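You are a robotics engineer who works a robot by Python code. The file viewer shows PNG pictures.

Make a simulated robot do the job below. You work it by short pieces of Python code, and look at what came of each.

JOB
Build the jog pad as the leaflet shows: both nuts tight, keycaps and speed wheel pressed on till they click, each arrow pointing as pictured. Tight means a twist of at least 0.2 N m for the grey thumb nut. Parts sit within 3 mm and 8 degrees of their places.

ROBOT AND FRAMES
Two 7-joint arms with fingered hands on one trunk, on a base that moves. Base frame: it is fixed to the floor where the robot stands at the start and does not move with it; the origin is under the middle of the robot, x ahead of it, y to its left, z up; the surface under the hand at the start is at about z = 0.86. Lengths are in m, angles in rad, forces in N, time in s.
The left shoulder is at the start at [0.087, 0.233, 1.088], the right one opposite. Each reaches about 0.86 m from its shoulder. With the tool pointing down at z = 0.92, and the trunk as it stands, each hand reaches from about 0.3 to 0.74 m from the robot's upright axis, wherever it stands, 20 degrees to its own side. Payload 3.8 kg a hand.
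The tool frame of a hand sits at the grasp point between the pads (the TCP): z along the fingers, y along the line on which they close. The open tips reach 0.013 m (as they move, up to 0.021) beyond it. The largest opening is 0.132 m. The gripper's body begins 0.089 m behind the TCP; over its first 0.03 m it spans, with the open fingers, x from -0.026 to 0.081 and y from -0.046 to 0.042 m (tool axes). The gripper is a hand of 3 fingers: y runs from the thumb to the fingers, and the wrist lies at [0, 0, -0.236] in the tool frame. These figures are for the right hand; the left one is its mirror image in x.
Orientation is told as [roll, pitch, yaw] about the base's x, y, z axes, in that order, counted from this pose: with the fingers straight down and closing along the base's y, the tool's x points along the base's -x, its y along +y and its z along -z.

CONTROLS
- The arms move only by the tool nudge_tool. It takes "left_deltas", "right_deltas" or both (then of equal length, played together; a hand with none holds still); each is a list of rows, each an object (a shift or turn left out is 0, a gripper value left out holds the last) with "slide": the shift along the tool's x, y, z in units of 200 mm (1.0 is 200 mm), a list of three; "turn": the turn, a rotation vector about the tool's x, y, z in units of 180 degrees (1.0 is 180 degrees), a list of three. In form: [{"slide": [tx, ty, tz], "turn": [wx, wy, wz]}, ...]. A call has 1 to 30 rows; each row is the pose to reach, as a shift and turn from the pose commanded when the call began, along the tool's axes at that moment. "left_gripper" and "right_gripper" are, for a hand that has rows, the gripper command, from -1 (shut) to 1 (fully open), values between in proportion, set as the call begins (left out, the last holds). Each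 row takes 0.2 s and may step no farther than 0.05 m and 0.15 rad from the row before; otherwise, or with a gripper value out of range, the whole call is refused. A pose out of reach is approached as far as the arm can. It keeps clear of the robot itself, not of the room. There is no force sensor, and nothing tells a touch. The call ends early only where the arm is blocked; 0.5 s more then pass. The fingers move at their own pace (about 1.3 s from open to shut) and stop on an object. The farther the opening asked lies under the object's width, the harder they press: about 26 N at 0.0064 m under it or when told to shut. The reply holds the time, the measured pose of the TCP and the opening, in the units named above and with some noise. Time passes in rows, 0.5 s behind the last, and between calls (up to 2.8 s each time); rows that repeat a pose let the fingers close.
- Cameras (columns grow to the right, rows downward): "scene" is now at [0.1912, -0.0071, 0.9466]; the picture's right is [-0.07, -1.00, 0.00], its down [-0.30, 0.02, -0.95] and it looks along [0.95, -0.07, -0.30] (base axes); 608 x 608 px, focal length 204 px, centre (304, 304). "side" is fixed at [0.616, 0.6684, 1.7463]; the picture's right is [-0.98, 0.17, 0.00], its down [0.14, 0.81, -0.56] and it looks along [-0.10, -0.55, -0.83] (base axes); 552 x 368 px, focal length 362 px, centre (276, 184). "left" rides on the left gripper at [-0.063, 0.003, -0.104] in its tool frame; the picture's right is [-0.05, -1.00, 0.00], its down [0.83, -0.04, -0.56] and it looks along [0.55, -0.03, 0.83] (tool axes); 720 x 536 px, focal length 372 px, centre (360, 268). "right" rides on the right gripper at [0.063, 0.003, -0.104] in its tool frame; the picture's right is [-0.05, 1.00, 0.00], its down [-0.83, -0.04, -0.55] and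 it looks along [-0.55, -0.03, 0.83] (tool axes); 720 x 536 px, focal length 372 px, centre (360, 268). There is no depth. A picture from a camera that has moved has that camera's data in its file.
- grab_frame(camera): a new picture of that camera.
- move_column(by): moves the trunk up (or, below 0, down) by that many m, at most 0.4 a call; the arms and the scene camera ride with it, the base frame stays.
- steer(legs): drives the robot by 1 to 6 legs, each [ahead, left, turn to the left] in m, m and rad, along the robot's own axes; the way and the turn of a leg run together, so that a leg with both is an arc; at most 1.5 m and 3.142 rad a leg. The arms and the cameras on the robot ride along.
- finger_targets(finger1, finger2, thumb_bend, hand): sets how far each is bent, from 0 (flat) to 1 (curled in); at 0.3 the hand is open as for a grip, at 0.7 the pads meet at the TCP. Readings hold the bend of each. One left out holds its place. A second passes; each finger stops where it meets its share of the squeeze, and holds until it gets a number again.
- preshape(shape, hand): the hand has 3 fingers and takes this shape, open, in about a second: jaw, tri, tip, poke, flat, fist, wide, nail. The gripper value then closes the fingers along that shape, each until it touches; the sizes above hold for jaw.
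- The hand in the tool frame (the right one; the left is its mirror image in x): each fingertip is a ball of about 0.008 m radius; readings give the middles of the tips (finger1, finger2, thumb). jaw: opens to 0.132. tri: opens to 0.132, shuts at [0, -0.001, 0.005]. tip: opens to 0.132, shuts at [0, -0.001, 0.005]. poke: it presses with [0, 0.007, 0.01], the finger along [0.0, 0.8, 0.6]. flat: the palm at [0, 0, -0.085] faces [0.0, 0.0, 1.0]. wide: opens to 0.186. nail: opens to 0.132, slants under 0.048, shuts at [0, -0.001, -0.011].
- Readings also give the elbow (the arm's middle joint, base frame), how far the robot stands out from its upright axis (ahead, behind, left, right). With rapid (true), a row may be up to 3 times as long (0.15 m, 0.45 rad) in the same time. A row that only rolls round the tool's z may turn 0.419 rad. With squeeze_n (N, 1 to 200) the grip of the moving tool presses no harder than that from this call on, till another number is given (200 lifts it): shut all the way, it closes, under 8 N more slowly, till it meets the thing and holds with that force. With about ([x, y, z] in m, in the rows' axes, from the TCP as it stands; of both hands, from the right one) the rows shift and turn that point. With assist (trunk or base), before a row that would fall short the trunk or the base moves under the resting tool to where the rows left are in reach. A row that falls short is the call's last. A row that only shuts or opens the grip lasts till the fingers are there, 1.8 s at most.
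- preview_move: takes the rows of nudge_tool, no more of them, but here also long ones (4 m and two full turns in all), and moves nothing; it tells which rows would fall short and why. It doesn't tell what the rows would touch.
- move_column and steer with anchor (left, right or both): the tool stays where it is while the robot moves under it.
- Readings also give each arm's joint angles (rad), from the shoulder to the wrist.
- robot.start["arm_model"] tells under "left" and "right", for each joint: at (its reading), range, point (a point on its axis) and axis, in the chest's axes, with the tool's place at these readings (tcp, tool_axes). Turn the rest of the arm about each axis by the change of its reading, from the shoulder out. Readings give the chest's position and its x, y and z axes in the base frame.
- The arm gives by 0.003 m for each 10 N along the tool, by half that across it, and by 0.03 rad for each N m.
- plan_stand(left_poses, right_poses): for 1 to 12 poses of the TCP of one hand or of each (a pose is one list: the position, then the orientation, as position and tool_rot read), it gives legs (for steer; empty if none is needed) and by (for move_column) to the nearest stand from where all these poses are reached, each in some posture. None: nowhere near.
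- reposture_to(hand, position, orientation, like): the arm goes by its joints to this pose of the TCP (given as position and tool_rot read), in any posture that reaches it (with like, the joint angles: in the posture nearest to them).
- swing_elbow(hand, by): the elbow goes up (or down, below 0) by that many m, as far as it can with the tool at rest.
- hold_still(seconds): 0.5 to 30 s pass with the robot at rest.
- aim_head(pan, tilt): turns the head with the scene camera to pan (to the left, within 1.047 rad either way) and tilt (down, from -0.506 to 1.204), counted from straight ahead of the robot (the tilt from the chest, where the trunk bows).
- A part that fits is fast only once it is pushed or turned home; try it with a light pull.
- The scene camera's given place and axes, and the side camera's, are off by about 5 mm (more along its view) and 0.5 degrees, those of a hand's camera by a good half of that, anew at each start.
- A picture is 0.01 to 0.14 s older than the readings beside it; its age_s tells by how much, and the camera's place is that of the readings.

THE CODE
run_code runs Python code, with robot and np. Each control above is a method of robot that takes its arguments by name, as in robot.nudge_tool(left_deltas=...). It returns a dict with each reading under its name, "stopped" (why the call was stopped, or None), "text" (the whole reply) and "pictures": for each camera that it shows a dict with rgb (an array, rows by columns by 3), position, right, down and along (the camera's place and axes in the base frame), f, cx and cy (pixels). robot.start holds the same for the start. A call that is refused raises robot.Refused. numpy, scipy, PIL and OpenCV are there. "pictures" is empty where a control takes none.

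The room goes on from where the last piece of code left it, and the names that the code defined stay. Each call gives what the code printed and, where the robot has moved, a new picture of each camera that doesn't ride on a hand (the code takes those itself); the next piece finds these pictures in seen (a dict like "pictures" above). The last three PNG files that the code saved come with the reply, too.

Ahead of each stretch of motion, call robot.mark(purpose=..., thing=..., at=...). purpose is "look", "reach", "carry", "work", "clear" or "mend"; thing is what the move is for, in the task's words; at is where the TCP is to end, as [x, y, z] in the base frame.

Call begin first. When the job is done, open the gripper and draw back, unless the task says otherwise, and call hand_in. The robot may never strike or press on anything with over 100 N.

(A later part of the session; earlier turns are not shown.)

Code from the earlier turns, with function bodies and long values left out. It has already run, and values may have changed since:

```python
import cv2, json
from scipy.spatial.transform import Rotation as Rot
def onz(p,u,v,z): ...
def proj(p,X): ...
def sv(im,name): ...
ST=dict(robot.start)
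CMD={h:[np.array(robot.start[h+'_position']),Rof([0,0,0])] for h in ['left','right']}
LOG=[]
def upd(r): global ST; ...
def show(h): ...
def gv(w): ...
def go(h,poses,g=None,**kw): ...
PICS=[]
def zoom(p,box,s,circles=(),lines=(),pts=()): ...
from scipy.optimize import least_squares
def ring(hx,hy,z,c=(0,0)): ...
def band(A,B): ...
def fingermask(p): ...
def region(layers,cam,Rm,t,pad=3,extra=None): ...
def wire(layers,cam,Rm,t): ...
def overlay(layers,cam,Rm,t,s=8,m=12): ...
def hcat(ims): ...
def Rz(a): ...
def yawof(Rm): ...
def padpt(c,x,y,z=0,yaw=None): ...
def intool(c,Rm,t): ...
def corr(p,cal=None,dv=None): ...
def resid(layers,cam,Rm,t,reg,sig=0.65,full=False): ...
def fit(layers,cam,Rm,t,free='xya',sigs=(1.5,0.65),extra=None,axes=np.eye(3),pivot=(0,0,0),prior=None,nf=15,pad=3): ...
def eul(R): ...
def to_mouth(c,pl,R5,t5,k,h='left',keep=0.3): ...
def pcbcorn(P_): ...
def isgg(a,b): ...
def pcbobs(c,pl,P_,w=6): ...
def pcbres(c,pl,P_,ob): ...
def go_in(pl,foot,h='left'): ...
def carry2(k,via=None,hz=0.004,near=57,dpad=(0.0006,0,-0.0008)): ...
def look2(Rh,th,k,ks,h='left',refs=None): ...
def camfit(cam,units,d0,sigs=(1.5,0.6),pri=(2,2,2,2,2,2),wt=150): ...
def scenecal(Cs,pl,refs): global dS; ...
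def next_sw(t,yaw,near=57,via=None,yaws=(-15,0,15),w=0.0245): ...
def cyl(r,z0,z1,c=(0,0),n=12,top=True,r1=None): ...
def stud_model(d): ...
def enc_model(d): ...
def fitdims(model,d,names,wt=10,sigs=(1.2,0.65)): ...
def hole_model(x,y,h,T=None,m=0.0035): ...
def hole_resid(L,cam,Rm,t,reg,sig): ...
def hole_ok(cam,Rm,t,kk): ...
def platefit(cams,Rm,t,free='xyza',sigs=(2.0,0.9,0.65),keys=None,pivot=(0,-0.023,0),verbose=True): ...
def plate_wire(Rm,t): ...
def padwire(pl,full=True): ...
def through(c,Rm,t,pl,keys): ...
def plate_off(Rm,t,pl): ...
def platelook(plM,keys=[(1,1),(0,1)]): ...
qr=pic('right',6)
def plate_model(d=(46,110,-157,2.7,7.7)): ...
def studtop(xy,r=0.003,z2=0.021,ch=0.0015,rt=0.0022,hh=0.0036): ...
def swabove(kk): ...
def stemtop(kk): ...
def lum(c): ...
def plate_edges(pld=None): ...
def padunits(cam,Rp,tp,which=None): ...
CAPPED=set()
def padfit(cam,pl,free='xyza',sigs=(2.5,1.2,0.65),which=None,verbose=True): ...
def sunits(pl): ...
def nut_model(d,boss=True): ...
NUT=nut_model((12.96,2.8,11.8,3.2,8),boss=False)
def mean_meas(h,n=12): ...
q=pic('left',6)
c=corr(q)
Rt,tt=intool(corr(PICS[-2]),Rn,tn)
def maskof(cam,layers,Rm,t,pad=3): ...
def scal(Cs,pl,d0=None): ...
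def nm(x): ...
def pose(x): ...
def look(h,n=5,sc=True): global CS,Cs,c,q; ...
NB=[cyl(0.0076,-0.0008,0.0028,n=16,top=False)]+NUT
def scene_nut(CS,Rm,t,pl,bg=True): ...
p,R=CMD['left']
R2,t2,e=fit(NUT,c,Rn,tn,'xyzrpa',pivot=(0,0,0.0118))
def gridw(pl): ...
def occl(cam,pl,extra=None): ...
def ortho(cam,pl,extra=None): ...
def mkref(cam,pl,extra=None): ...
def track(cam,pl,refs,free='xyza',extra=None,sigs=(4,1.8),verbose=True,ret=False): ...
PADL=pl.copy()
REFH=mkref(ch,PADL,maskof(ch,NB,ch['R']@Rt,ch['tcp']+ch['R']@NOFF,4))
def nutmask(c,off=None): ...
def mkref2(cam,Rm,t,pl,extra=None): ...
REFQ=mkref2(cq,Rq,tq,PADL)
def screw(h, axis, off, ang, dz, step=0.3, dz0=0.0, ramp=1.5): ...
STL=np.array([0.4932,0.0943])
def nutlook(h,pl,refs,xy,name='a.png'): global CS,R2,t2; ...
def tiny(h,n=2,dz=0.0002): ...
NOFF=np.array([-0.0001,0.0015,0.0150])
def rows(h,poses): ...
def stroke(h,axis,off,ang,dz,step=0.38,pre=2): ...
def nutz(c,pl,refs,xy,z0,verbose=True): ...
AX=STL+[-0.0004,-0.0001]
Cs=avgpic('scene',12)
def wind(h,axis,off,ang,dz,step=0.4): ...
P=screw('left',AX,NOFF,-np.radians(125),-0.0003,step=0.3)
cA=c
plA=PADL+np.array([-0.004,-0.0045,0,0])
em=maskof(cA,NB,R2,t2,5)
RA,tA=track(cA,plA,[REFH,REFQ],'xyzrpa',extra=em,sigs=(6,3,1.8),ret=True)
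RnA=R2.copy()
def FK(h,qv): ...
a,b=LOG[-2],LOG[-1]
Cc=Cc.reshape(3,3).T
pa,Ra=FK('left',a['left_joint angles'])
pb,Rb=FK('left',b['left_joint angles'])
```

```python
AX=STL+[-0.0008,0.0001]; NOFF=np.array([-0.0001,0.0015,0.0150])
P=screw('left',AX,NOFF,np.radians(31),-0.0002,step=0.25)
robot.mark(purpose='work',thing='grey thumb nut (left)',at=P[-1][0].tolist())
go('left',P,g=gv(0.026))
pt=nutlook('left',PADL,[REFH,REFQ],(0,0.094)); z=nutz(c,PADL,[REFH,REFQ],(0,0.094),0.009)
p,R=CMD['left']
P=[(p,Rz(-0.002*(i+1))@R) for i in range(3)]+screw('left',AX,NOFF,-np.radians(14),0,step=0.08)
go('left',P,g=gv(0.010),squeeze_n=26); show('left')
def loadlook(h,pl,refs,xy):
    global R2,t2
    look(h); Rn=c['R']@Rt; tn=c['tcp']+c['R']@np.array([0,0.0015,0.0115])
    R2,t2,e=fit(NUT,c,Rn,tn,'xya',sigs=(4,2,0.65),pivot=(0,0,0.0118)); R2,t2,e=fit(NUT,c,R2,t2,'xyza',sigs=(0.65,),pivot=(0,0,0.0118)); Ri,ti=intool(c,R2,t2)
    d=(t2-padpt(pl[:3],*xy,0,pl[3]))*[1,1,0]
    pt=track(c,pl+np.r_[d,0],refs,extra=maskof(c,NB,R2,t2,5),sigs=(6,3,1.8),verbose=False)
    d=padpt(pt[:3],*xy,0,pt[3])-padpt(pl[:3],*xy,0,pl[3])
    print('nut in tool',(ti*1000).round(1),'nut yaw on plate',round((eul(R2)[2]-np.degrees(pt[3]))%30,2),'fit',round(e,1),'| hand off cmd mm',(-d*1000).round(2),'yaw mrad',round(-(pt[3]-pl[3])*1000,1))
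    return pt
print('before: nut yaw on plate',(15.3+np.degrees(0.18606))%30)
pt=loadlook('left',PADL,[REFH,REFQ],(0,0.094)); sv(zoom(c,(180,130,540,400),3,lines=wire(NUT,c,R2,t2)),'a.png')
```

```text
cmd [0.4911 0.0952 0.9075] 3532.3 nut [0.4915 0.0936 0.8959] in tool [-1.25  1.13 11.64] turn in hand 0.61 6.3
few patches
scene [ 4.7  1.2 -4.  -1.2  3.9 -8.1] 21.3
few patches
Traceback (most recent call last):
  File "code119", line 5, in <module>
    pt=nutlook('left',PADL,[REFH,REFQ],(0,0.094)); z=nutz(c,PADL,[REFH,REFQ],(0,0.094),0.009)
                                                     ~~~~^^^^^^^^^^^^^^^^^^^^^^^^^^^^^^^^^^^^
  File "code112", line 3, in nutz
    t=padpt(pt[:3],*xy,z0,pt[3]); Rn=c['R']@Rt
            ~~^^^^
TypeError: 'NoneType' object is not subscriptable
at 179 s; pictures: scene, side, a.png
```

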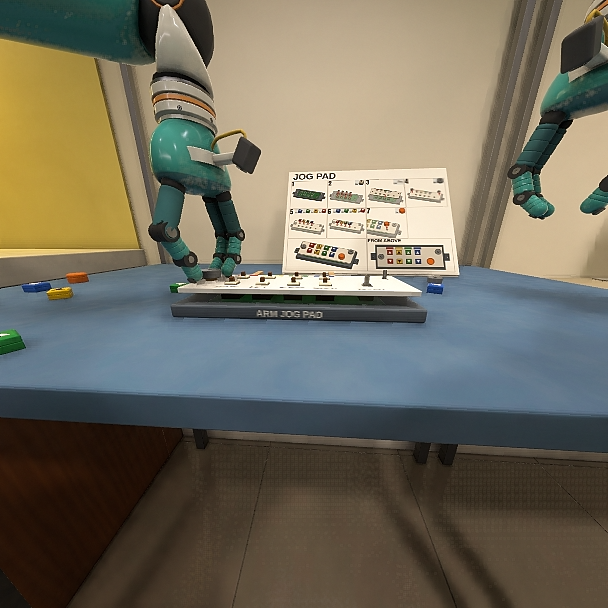

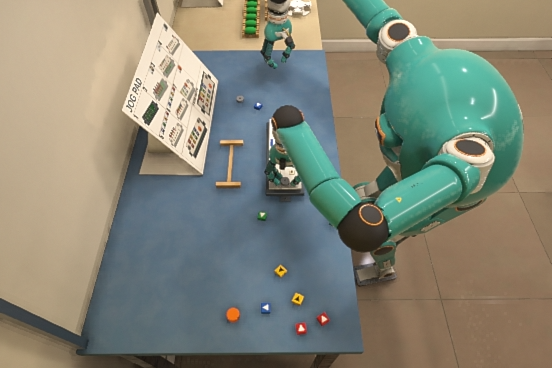

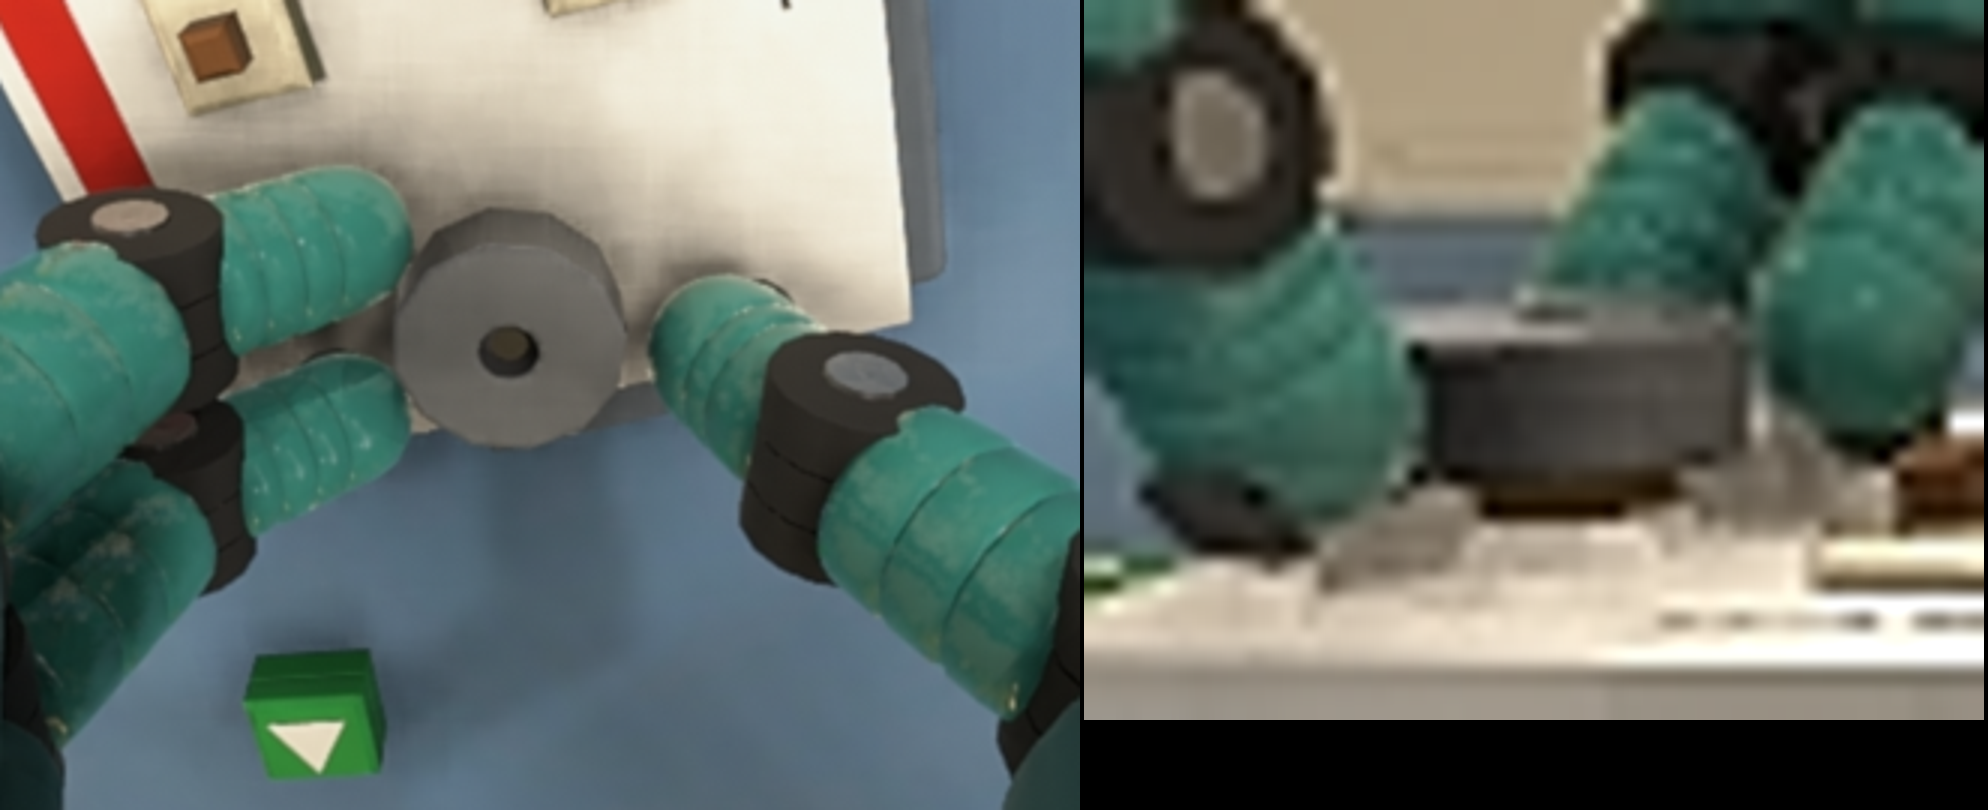

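```python
def maskof(cam,layers,Rm,t,pad=3):
    m=np.zeros(cam['rgb'].shape[:2],np.uint8)
    for L in layers:
        for F in L:
            W=F@Rm.T+t
            if ((W-cam['position'])@cam['along']).min()<0.02: continue
            cv2.fillConvexPoly(m,np.round(proj(cam,W)-.5).astype(np.int32),1)
    return cv2.dilate(m,cv2.getStructuringElement(cv2.MORPH_ELLIPSE,(2*pad+1,2*pad+1)))>0
def loadlook(h,pl,refs,xy):
    global R2,t2
    look(h); Rn=c['R']@Rt; tn=c['tcp']+c['R']@np.array([0,0.0015,0.0115])
    R2,t2,e=fit(NUT,c,Rn,tn,'xya',sigs=(4,2,0.65),pivot=(0,0,0.0118)); R2,t2,e=fit(NUT,c,R2,t2,'xyza',sigs=(0.65,),pivot=(0,0,0.0118)); Ri,ti=intool(c,R2,t2)
    d=(t2-padpt(pl[:3],*xy,0,pl[3]))*[1,1,0]
    pt=track(c,pl+np.r_[d,0],refs,extra=maskof(c,NB,R2,t2,5),sigs=(6,3,1.8),verbose=True)
    if pt is None: return
    d=padpt(pt[:3],*xy,0,pt[3])-padpt(pl[:3],*xy,0,pl[3])
    print('nut in tool',(ti*1000).round(1),'nut yaw on plate',round((eul(R2)[2]-np.degrees(pt[3]))%30,2),'fit',round(e,1),'| hand off cmd mm',(-d*1000).round(2),'yaw mrad',round(-(pt[3]-pl[3])*1000,1))
    return pt
print('before: nut yaw on plate',(15.3+np.degrees(0.18606))%30)
pt=loadlook('left',PADL,[REFH,REFQ],(0,0.094)); show('left')
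im=c['rgb'].copy(); im[occl(c,PADL)]//=2; sv(im,'a.png')
```

```text
before: nut yaw on plate 25.960452736204097
track [ 474.56    2.18  884.54 -189.79] [0. 0.] 58 0.173
nut in tool [-1.3  1.1 11.6] nut yaw on plate 26.37 fit 6.1 | hand off cmd mm [ 0.89 -0.25 -0.44] yaw mrad 15.4
t 178.7 left [0.4908 0.0942 0.9092] [-0.001 -0.003 -2.059] err mm [-0.3 -1.   1.7] rot err [-0.0022  0.0023  0.0066] w 0.0266 bend [0.62, 0.62, 0.62] tips [[-12.7, 21.3, 4.8], [12.6, 20.7, 5.1], [0.6, -22.2, 4.0]] q [2.04, 1.016, -1.304, 1.894, -1.395, 1.569, -2.253]
at 179 s; pictures: a.png
```

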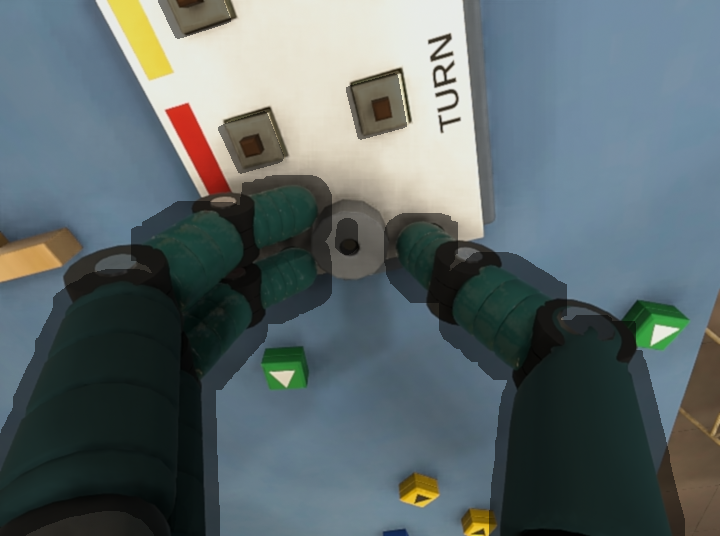

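```python
p,R=CMD['left']
P=[(p,Rz(-0.002*(i+1))@R) for i in range(3)]+screw('left',AX,NOFF,-np.radians(15),0,step=0.08)
robot.mark(purpose='work',thing='grey thumb nut (left)',at=P[-1][0].tolist())
go('left',P,g=gv(0.010),squeeze_n=26); show('left')
pt=loadlook('left',PADL,[REFH,REFQ],(0,0.094)); sv(zoom(c,(180,130,540,400),3,lines=wire(NUT,c,R2,t2)),'a.png')
```

```text
t 180.6 left [0.4909 0.0954 0.9083] [ 0.005  0.    -2.322] err mm [-0.5 -0.1  0.8] rot err [-0.0034 -0.0036  0.0054] w 0.0165 bend [0.65, 0.67, 0.65] tips [[-12.3, 16.5, 5.7], [11.0, 13.3, 5.2], [0.6, -16.5, 2.8]] q [2.023, 1.014, -1.281, 1.895, -1.408, 1.581, -2.517]
track [ 473.53    1.95  884.99 -194.11] [0. 0.] 59 0.158
nut in tool [-2.3  1.1 10.7] nut yaw on plate 24.82 fit 4.2 | hand off cmd mm [ 1.52  0.06 -0.89] yaw mrad 19.7
at 181 s; pictures: scene, side, a.png
```

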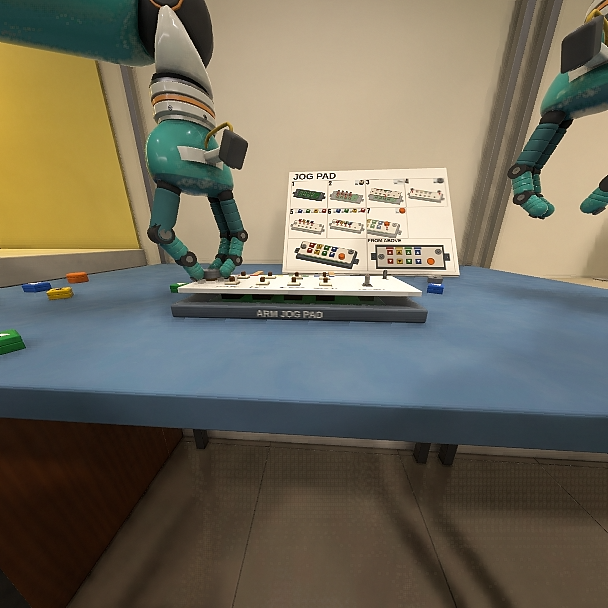

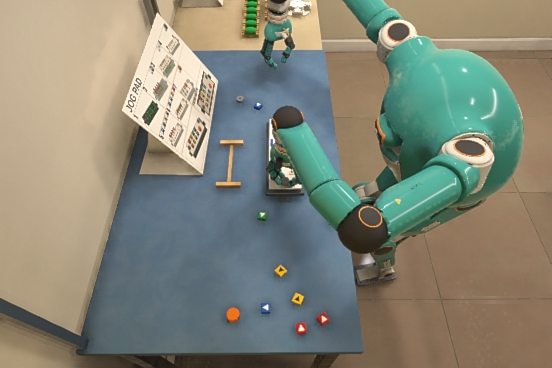

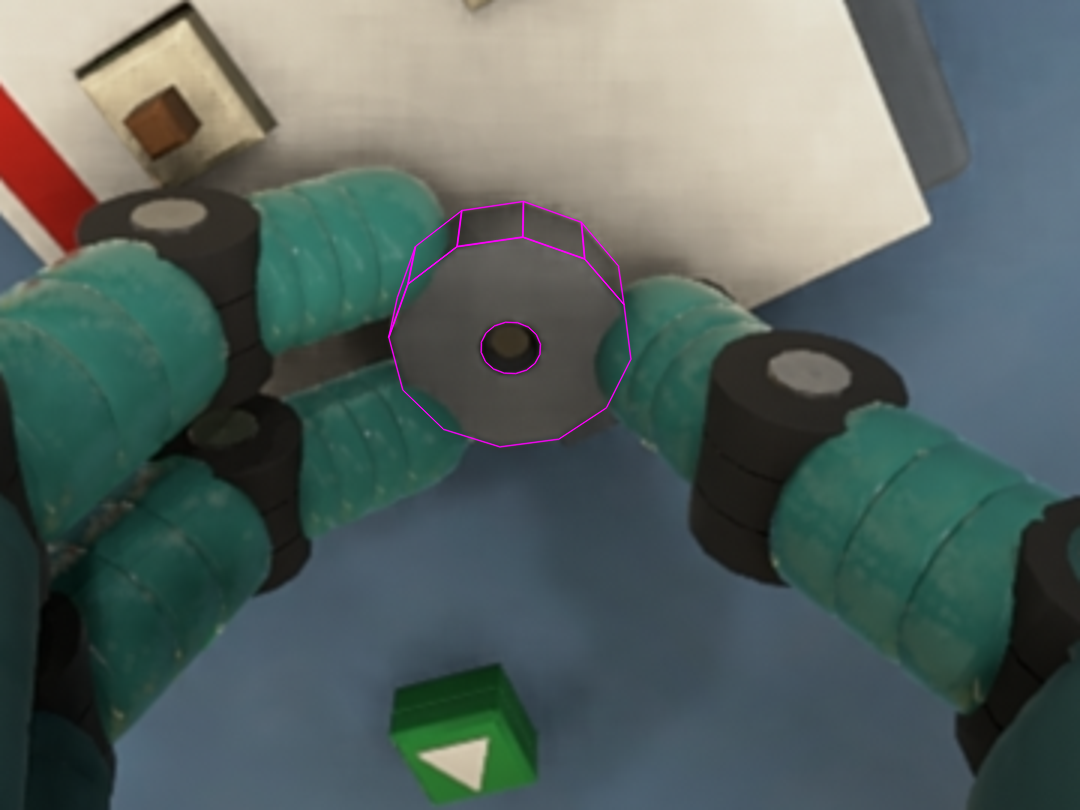

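```python
P=screw('left',AX,NOFF,-np.radians(10),0,step=0.08)
go('left',P); show('left')
pt=loadlook('left',PADL,[REFH,REFQ],(0,0.094)); sv(zoom(c,(180,130,540,400),3,lines=wire(NUT,c,R2,t2)),'a.png')
```

```text
t 181.6 left [0.4918 0.0955 0.908 ] [ 0.006  0.003 -2.493] err mm [ 0.2 -0.2  0.5] rot err [-0.003  -0.006   0.0089] w 0.0165 bend [0.65, 0.67, 0.65] tips [[-12.3, 16.5, 5.7], [12.2, 13.0, 3.8], [0.6, -16.5, 2.8]] q [2.011, 1.016, -1.267, 1.899, -1.415, 1.588, -2.684]
track [ 473.42    1.53  884.9  -192.84] [0. 0.] 61 0.144
nut in tool [-2.7  1.5 10.5] nut yaw on plate 25.55 fit 4.7 | hand off cmd mm [ 1.75  0.46 -0.8 ] yaw mrad 18.4
at 182 s; pictures: scene, side, a.png
```

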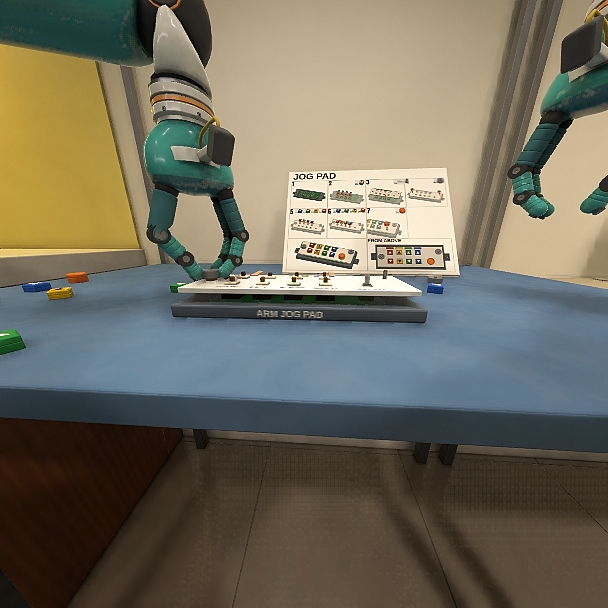

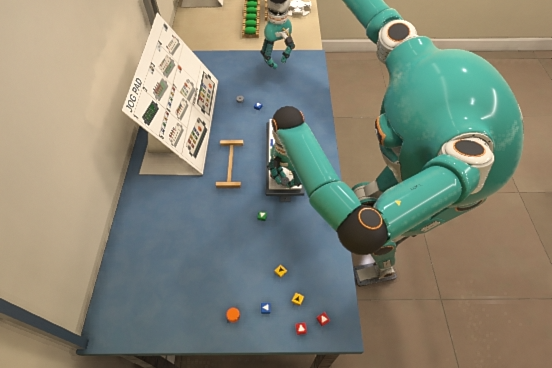

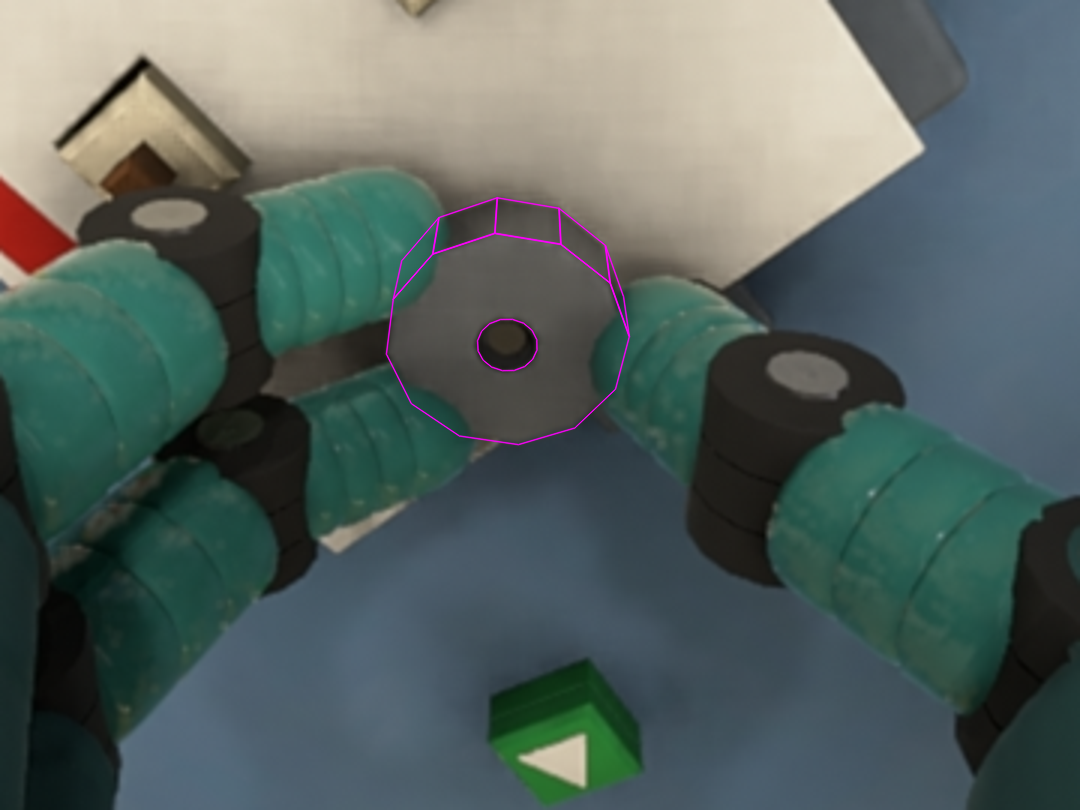

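```python
pt=loadlook('left',PADL,[REFH,REFQ],(0,0.094))
upd(robot.hold_still(seconds=0.8)); show('left')
pt=loadlook('left',PADL,[REFH,REFQ],(0,0.094))
```

```text
track [ 473.42    1.53  884.9  -192.84] [0. 0.] 61 0.144
nut in tool [-2.7  1.5 10.5] nut yaw on plate 25.65 fit 4.6 | hand off cmd mm [ 1.75  0.46 -0.8 ] yaw mrad 18.4
t 182.4 left [0.4917 0.0955 0.908 ] [ 0.006  0.003 -2.493] err mm [ 0.1 -0.2  0.5] rot err [-0.003  -0.006   0.0089] w 0.0165 bend [0.65, 0.67, 0.65] tips [[-12.3, 16.5, 5.7], [12.2, 13.0, 3.8], [0.0, -14.6, 3.0]] q [2.011, 1.016, -1.267, 1.899, -1.415, 1.588, -2.684]
track [ 473.43    1.52  884.93 -192.57] [0. 0.] 61 0.145
nut in tool [-2.7  1.4 10.5] nut yaw on plate 25.63 fit 4.8 | hand off cmd mm [ 1.77  0.47 -0.83] yaw mrad 18.2
at 182 s; pictures: scene, side
```

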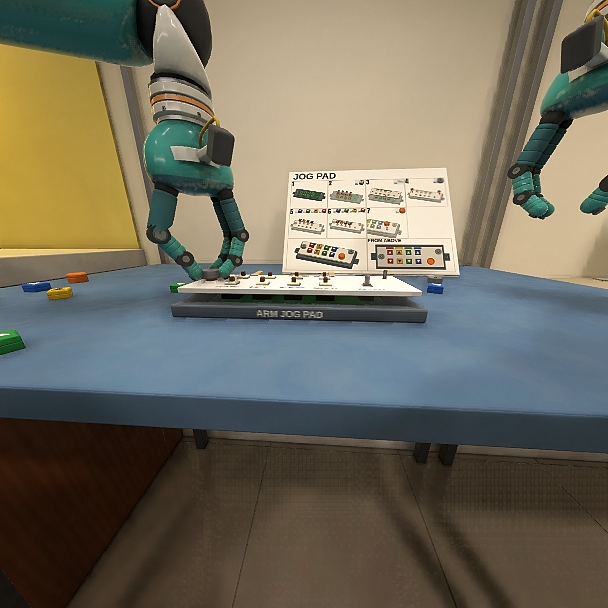

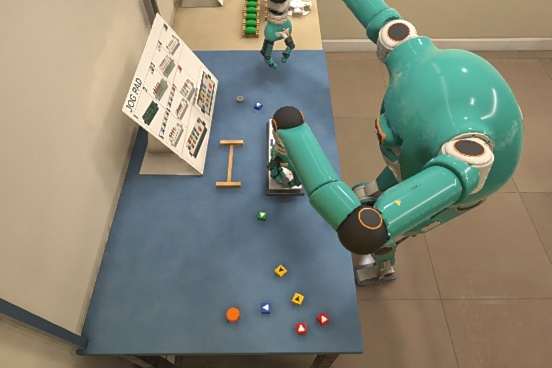

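```python
robot.mark(purpose='clear',thing='grey thumb nut (left)',at=CMD['left'][0].tolist())
r=go('left',tiny('left',2,0.0003),g=gv(0.030)); show('left')
pt=loadlook('left',PADL,[REFH,REFQ],(0,0.094)); z=nutz(c,PADL,[REFH,REFQ],(0,0.094),0.009)
```

```text
t 183.8 left [0.4911 0.0935 0.9089] [ 0.008  0.001 -2.499] err mm [-0.5 -2.2  1.1] rot err [-0.0058 -0.0056  0.0029] w 0.0308 bend [0.61, 0.61, 0.61] tips [[-12.2, 22.7, 6.0], [11.4, 23.7, 4.9], [0.6, -22.8, 3.9]] q [2.012, 1.014, -1.267, 1.901, -1.414, 1.588, -2.69]
track [ 475.62    2.56  884.4  -184.71] [0. 0.] 59 0.146
nut in tool [-0.6  1.3 11.8] nut yaw on plate 24.58 fit 5.2 | hand off cmd mm [ 0.31 -0.72 -0.3 ] yaw mrad 10.3
yaw 36.7 nut top over plate mm 13.3 side 0.01 nut yaw 14.5 5.6
at 184 s; pictures: scene, side
```

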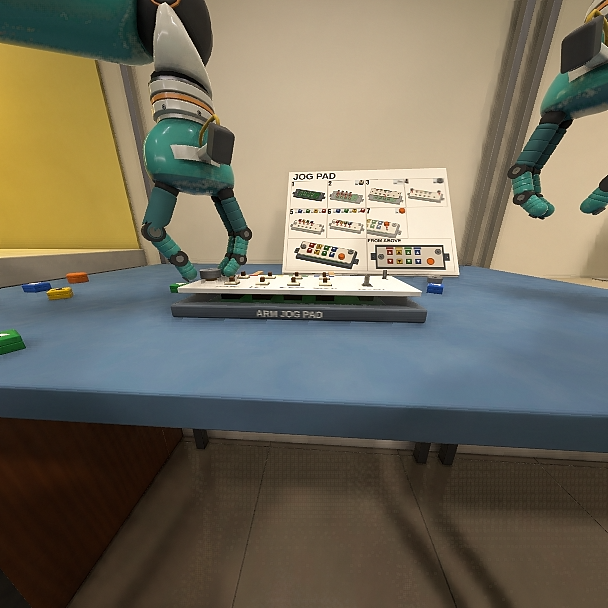

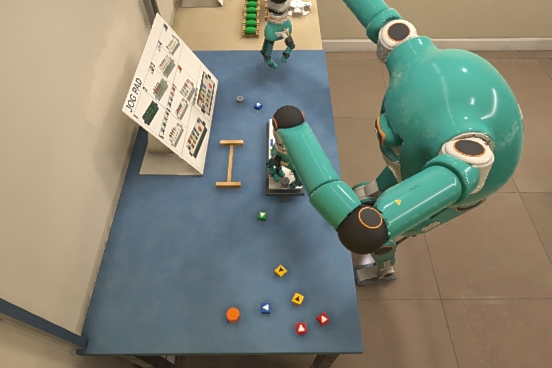

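```python
p,R=CMD['left']
ax=AX+(R@np.array([-0.002,0,0]))[:2]
P=[(p+[0,0,-0.0001*(i+1)],Rz(0.004*(i+1))@R) for i in range(3)]+screw('left',ax,NOFF,-np.radians(15),-0.0004,step=0.08)
robot.mark(purpose='work',thing='grey thumb nut (left)',at=P[-1][0].tolist())
go('left',P,g=-1,squeeze_n=200); show('left')
pt=loadlook('left',PADL,[REFH,REFQ],(0,0.094)); sv(zoom(c,(180,130,540,400),3,lines=wire(NUT,c,R2,t2)),'a.png')
```

```text
t 185.7 left [0.49   0.095  0.9084] [ 0.004  0.002 -2.747] err mm [-0.3  0.4  1. ] rot err [-0.003  -0.0034  0.0167] w 0.0184 bend [0.66, 0.66, 0.65] tips [[-12.8, 14.3, 5.2], [11.8, 14.8, 4.2], [0.1, -15.6, 3.1]] q [2.012, 1.014, -1.269, 1.899, -1.415, 1.588, -2.936]
track [ 471.93    1.43  884.81 -203.93] [0. 0.] 58 0.133
nut in tool [-1.4  1.4 10.3] nut yaw on plate 28.28 fit 4.4 | hand off cmd mm [ 2.22  0.77 -0.71] yaw mrad 29.5
at 186 s; pictures: scene, side, a.png
```

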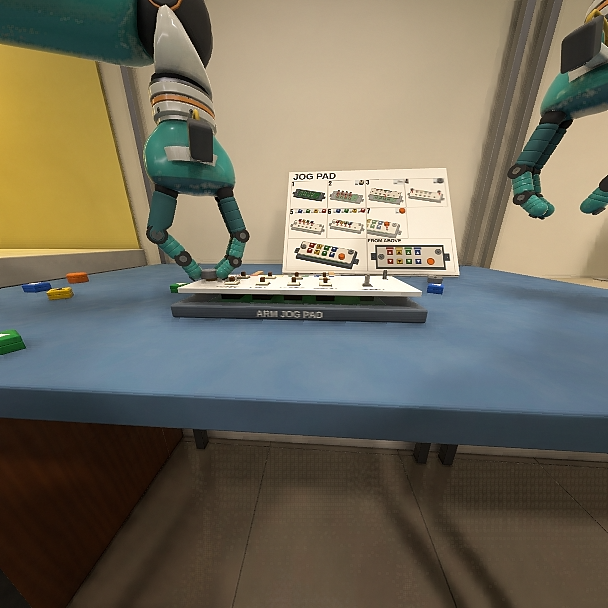

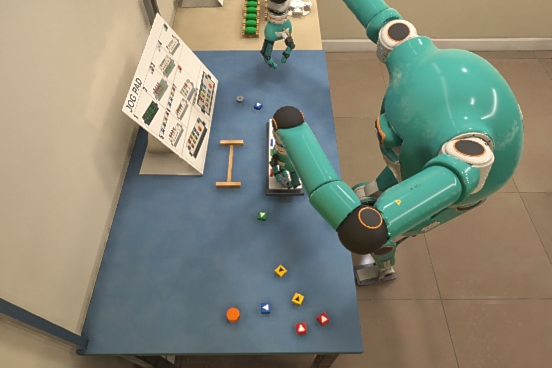

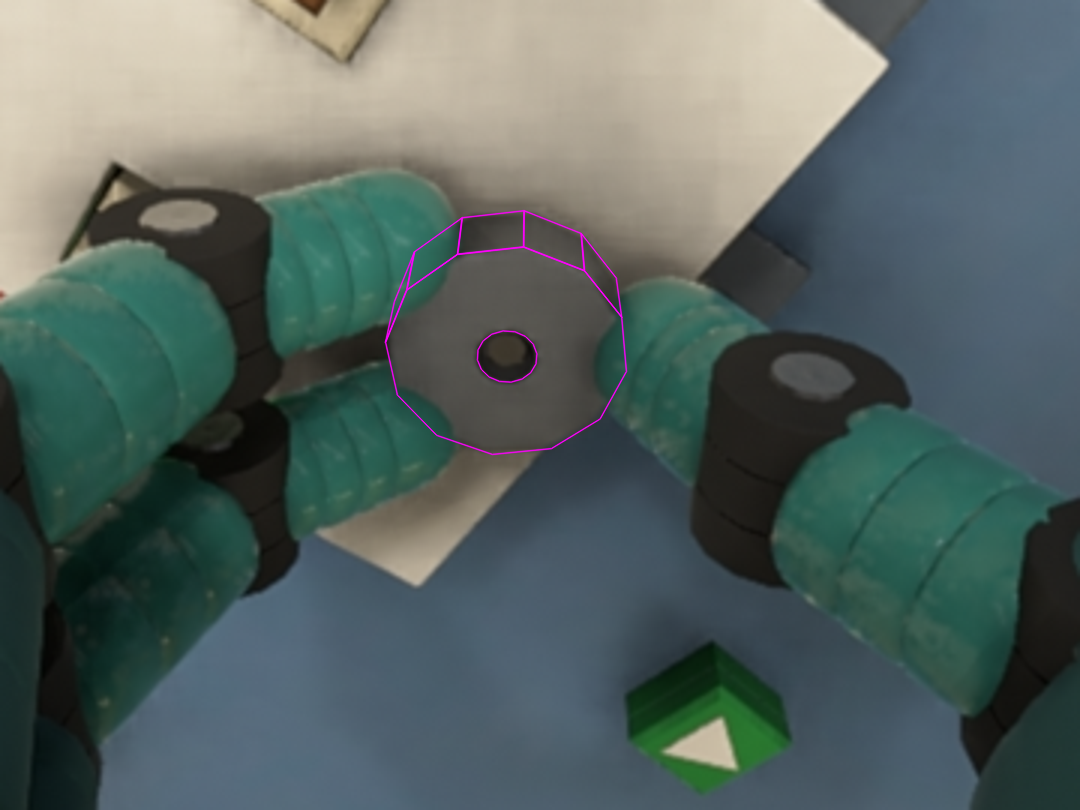

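```python
qL=q; sv(zoom(c,(290,185,410,295),8),'b.png')
robot.mark(purpose='clear',thing='grey thumb nut (left)',at=CMD['left'][0].tolist())
p,R=CMD['left']; d=R@np.array([0.002,0,0])
r=go('left',[(p+d*0.5+[0,0,0.0003],R),(p+d+[0,0,0.002],R)],g=gv(0.034)); show('left')
pt=loadlook('left',PADL,[REFH,REFQ],(0,0.094)); z=nutz(c,PADL,[REFH,REFQ],(0,0.094),0.009)
sv(hcat([zoom(corr(qL),(290,175,410,295),8),zoom(c,(290,175,410,295),8,lines=wire(NUT,c,R2,t2))]),'b.png')
```

```text
t 186.5 left [0.4906 0.0939 0.9115] [ 0.006  0.001 -2.76 ] err mm [-1.6 -1.5  2.1] rot err [-0.0052 -0.0032  0.0037] w 0.0244 bend [0.63, 0.63, 0.62] tips [[-11.2, 19.7, 4.5], [12.2, 19.5, 5.4], [0.2, -20.6, 3.5]] q [2.014, 1.014, -1.265, 1.895, -1.41, 1.59, -2.951]
track [ 475.62    2.91  884.52 -185.34] [0. 0.] 58 0.134
nut in tool [-0.5  0.5 13.1] nut yaw on plate 24.12 fit 4.8 | hand off cmd mm [ 0.25 -1.06 -0.42] yaw mrad 10.9
yaw 21.7 nut top over plate mm 13.42 side -0.11 nut yaw 13.4 5.0
at 187 s; pictures: scene, side, b.png
```

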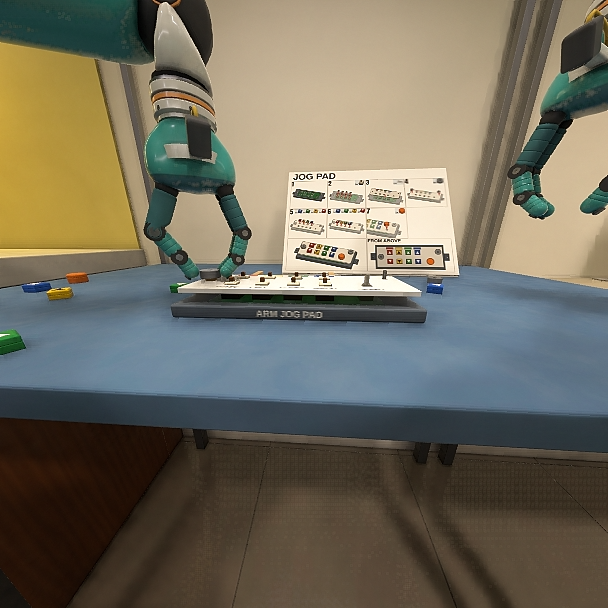

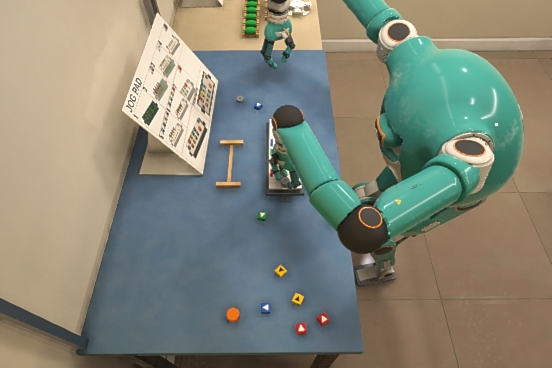

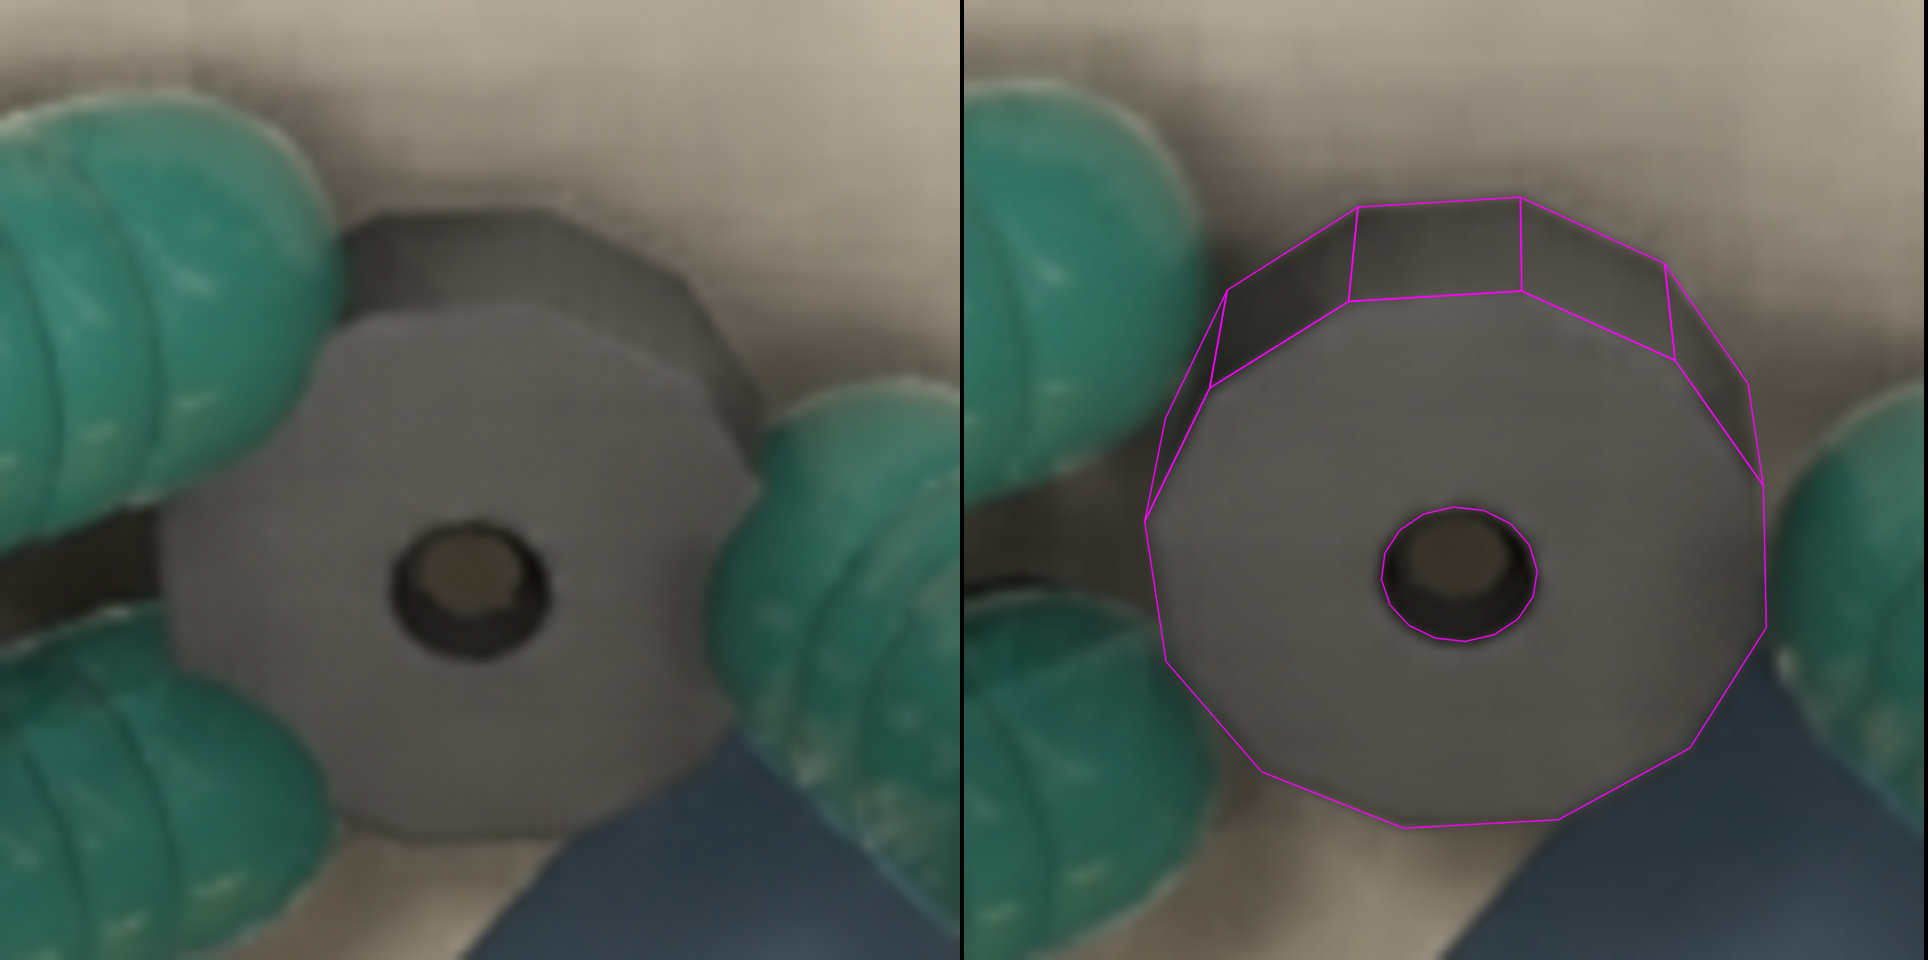

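```python
CAPPED.add('L')
cA=corr(PICS[-1]); ims=[]
sel=[]
for i in range(len(PICS)-30,len(PICS)):
    cc=corr(PICS[i])
    if cc['raw']['hand']!='left': continue
    for nme,X in (('g1',(0.572,0.173,0.870)),('g2',(0.381,0.229,0.870))):
        X=np.array(X); uv=proj(cc,X)
        if (X-cc['position'])@cc['along']>0.05 and 40<uv[0]<680 and 40<uv[1]<500 and not fingermask(cc)[int(uv[1])-20:int(uv[1])+20,int(uv[0])-20:int(uv[0])+20].mean()>0.05: sel.append((i,nme,uv.round(),round(yawof(cc['R']))))
print(sel)
seen_=set()
for i,nme,uv,yw in sel:
    if (nme,yw//15) in seen_: continue
    seen_.add((nme,yw//15)); ims.append(zoom(PICS[i],(uv[0]-40,uv[1]-40,uv[0]+40,uv[1]+40),6))
print(len(ims)); sv(hcat(ims[:4]),'a.png')
if len(ims)>4: sv(hcat(ims[4:8]),'b.png')
sv(hcat([zoom(qr,(520,5,610,95),9),zoom(Cs,(0,265,100,365),8)]),'c.png')
```

```text
[(63, 'g1', array([658., 195.]), -66), (64, 'g1', array([658., 195.]), -66), (72, 'g1', array([393., 373.]), 30), (74, 'g1', array([380., 378.]), 34), (75, 'g1', array([380., 379.]), 34), (76, 'g1', array([380., 380.]), 34), (77, 'g1', array([380., 380.]), 34), (79, 'g1', array([49., 79.]), 156), (80, 'g1', array([390., 380.]), 31), (81, 'g1', array([390., 380.]), 31), (82, 'g1', array([390., 380.]), 31), (83, 'g1', array([285., 375.]), 62), (83, 'g2', array([654., 334.]), 62), (84, 'g1', array([285., 375.]), 62), (84, 'g2', array([654., 334.]), 62), (85, 'g1', array([335., 382.]), 47), (86, 'g1', array([369., 382.]), 37), (87, 'g1', array([369., 382.]), 37), (88, 'g1', array([369., 382.]), 37), (89, 'g1', array([369., 382.]), 37), (90, 'g1', array([420., 377.]), 22), (91, 'g1', array([420., 372.]), 22)]
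7
at 187 s; pictures: a.png, b.png, c.png
```

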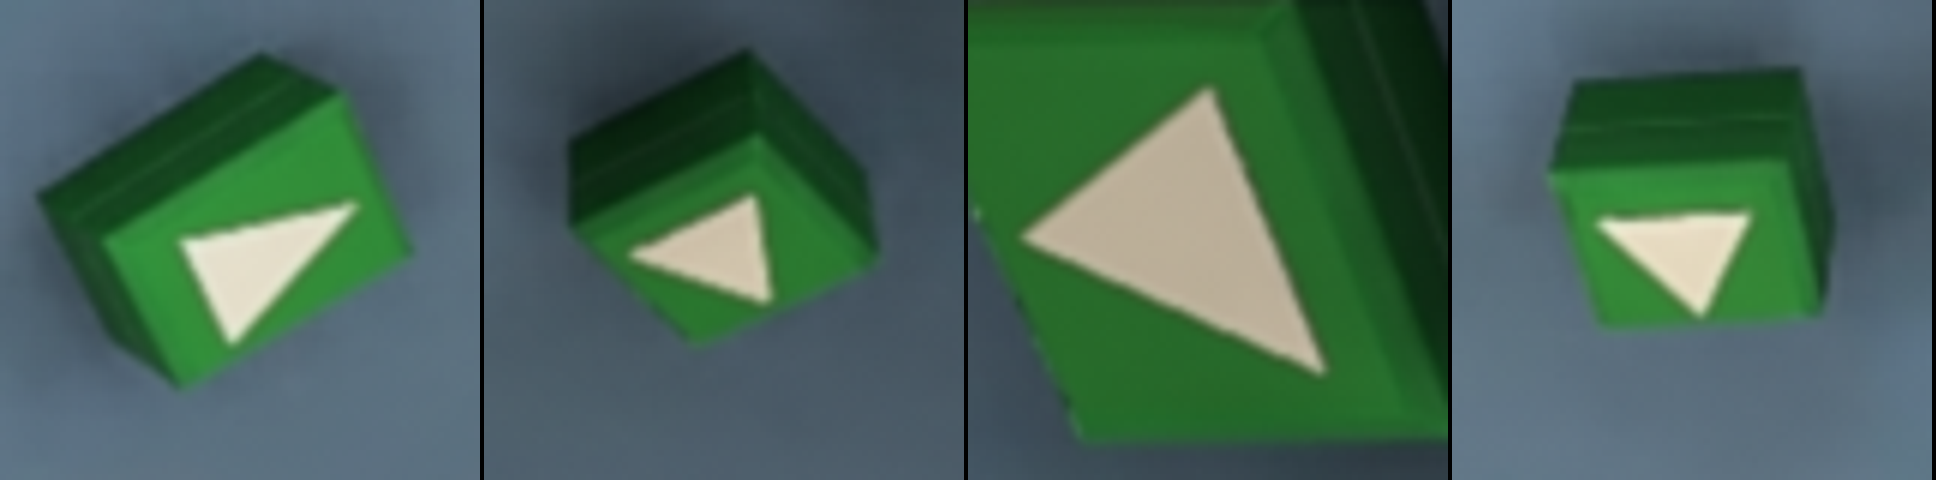

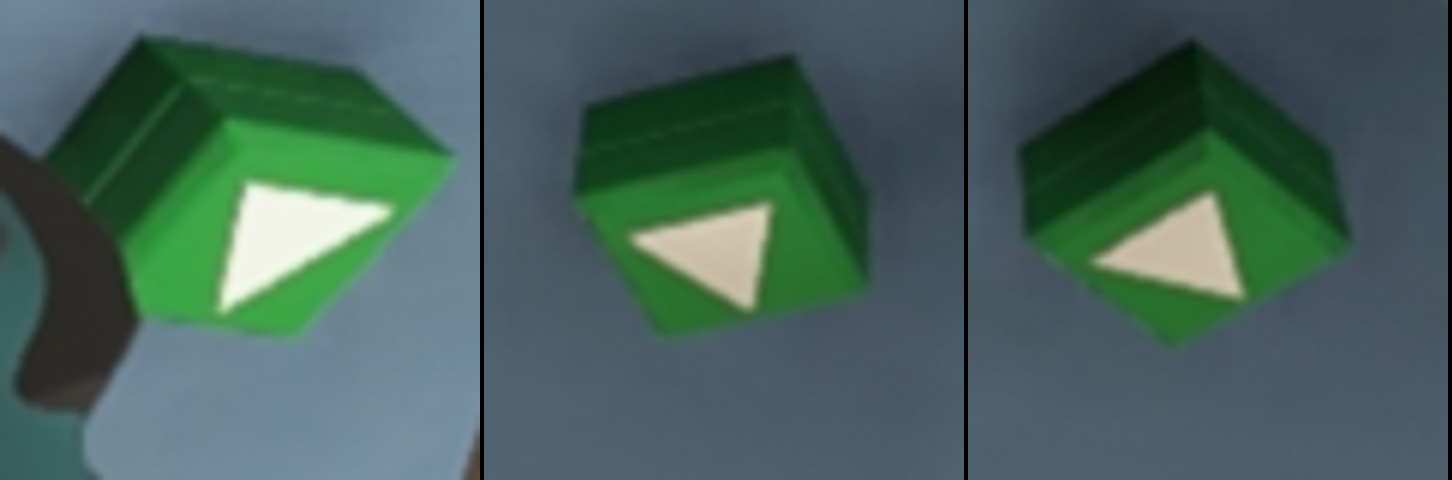

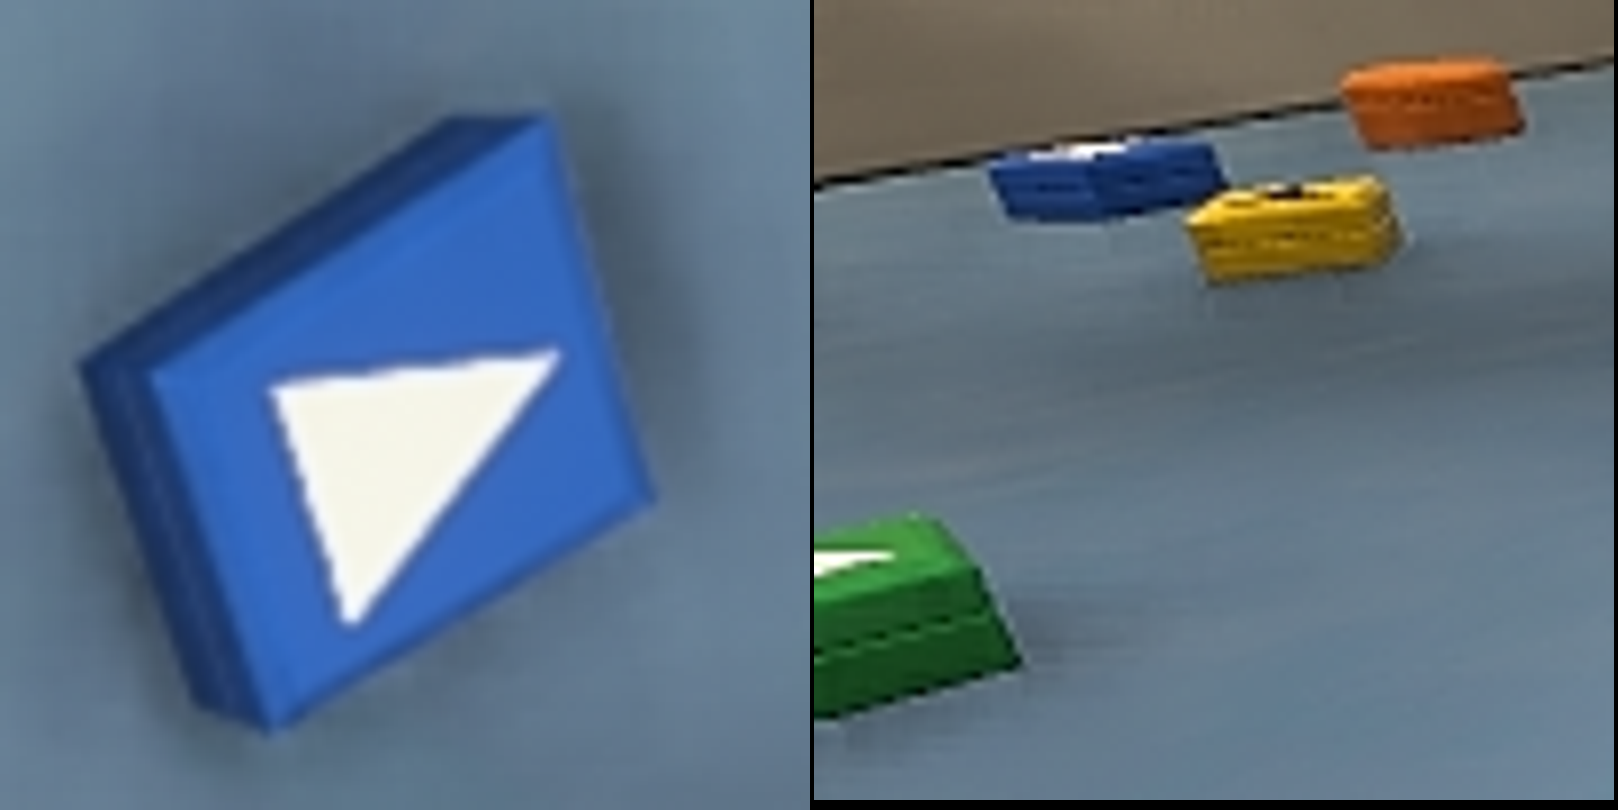

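```python
def cap_model(d):
    h,z1,ht,z2,xa,xb,w=np.array(d)*1e-3
    return [band(ring(h,h,0),ring(h,h,z1))+band(ring(h,h,z1),ring(ht,ht,z2))+[ring(ht,ht,z2)],[np.array([[xa,0,z2],[xb,w,z2],[xb,-w,z2]])]]
def fmask_cap(cam):
    if 'fm' not in cam: cam['fm']=fingermask(cam)
views=[corr(PICS[i]) for i in (63,72,79,83,91)]
# initial pose from the arrow in view 83
v=views[3]; 
A=[onz(v,245+u/6,335+w/6,0.876) for u,w in ((1715-1452,317),(1596-1452,219),(1752-1452,213))]; print(np.array(A))
d=A[0]-(A[1]+A[2])/2; ya=np.arctan2(d[1],d[0]); ce=(A[0]+(A[1]+A[2])/2)/2; print(np.degrees(ya),ce,np.linalg.norm(d),np.linalg.norm(A[1]-A[2]))
D0=np.array([12,11,10,13,8,-7,8.]); poses=[]
for v in views:
    R_,t_,e=fit(cap_model(D0),v,Rz(ya),[ce[0],ce[1],0.8626],'xya',sigs=(5,2.5,1)); poses.append(np.r_[t_[:2]*1000,np.degrees(np.arctan2(R_[1,0],R_[0,0]))]); print(poses[-1],e)
x0=np.r_[D0,np.concatenate(poses)]
def pz(x,i): return Rz(np.radians(x[9+3*i])),np.r_[x[7+3*i:9+3*i]*1e-3,0.8626]
for sig in (1.2,0.65):
    regs=[region(cap_model(x0[:7]),v,*pz(x0,i),pad=3) for i,v in enumerate(views)]
    s=least_squares(lambda x:np.concatenate([resid(cap_model(x[:7]),v,*pz(x,i),regs[i],sig) for i,v in enumerate(views)]),x0,loss='soft_l1',f_scale=8,x_scale=0.5,max_nfev=15); x0=s.x; print(x0.round(2),np.sqrt(np.mean(s.fun**2)))
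sv(hcat([overlay(cap_model(x0[:7]),v,*pz(x0,i),s=6 if i!=2 else 3,m=5) for i,v in enumerate(views)])[:, :1990],'a.png')
```

```text
[[0.5707 0.1774 0.876 ]
 [0.5733 0.1612 0.876 ]
 [0.5604 0.1665 0.876 ]]
73.891413073037 [0.5688 0.1706 0.876 ] 0.0140386533470943 0.01403310706352651
[571.0841 173.844   69.9389] 10.571467300978837
[569.6165 171.1066  68.3618] 9.060514281739897
[571.7703 172.167   69.376 ] 10.713374184295953
[569.4665 170.7355  68.4704] 10.591212253940702
[570.1683 172.4016  68.6734] 8.621436010975192
[ 10.7   11.33   9.2   13.22   7.62  -5.99   7.02 570.17 173.26  69.27 569.04 170.5   69.08 572.07 170.91  69.43 569.27 169.82  69.39 569.53 171.8
  68.93] 5.425017224316715
[ 10.72  11.14   9.13  13.09   7.72  -6.05   7.1  570.33 173.3   69.44 569.19 170.63  69.17 572.08 171.02  69.41 569.39 169.97  69.35 569.69 171.92
  69.01] 4.205363894904589
at 187 s; pictures: a.png
```

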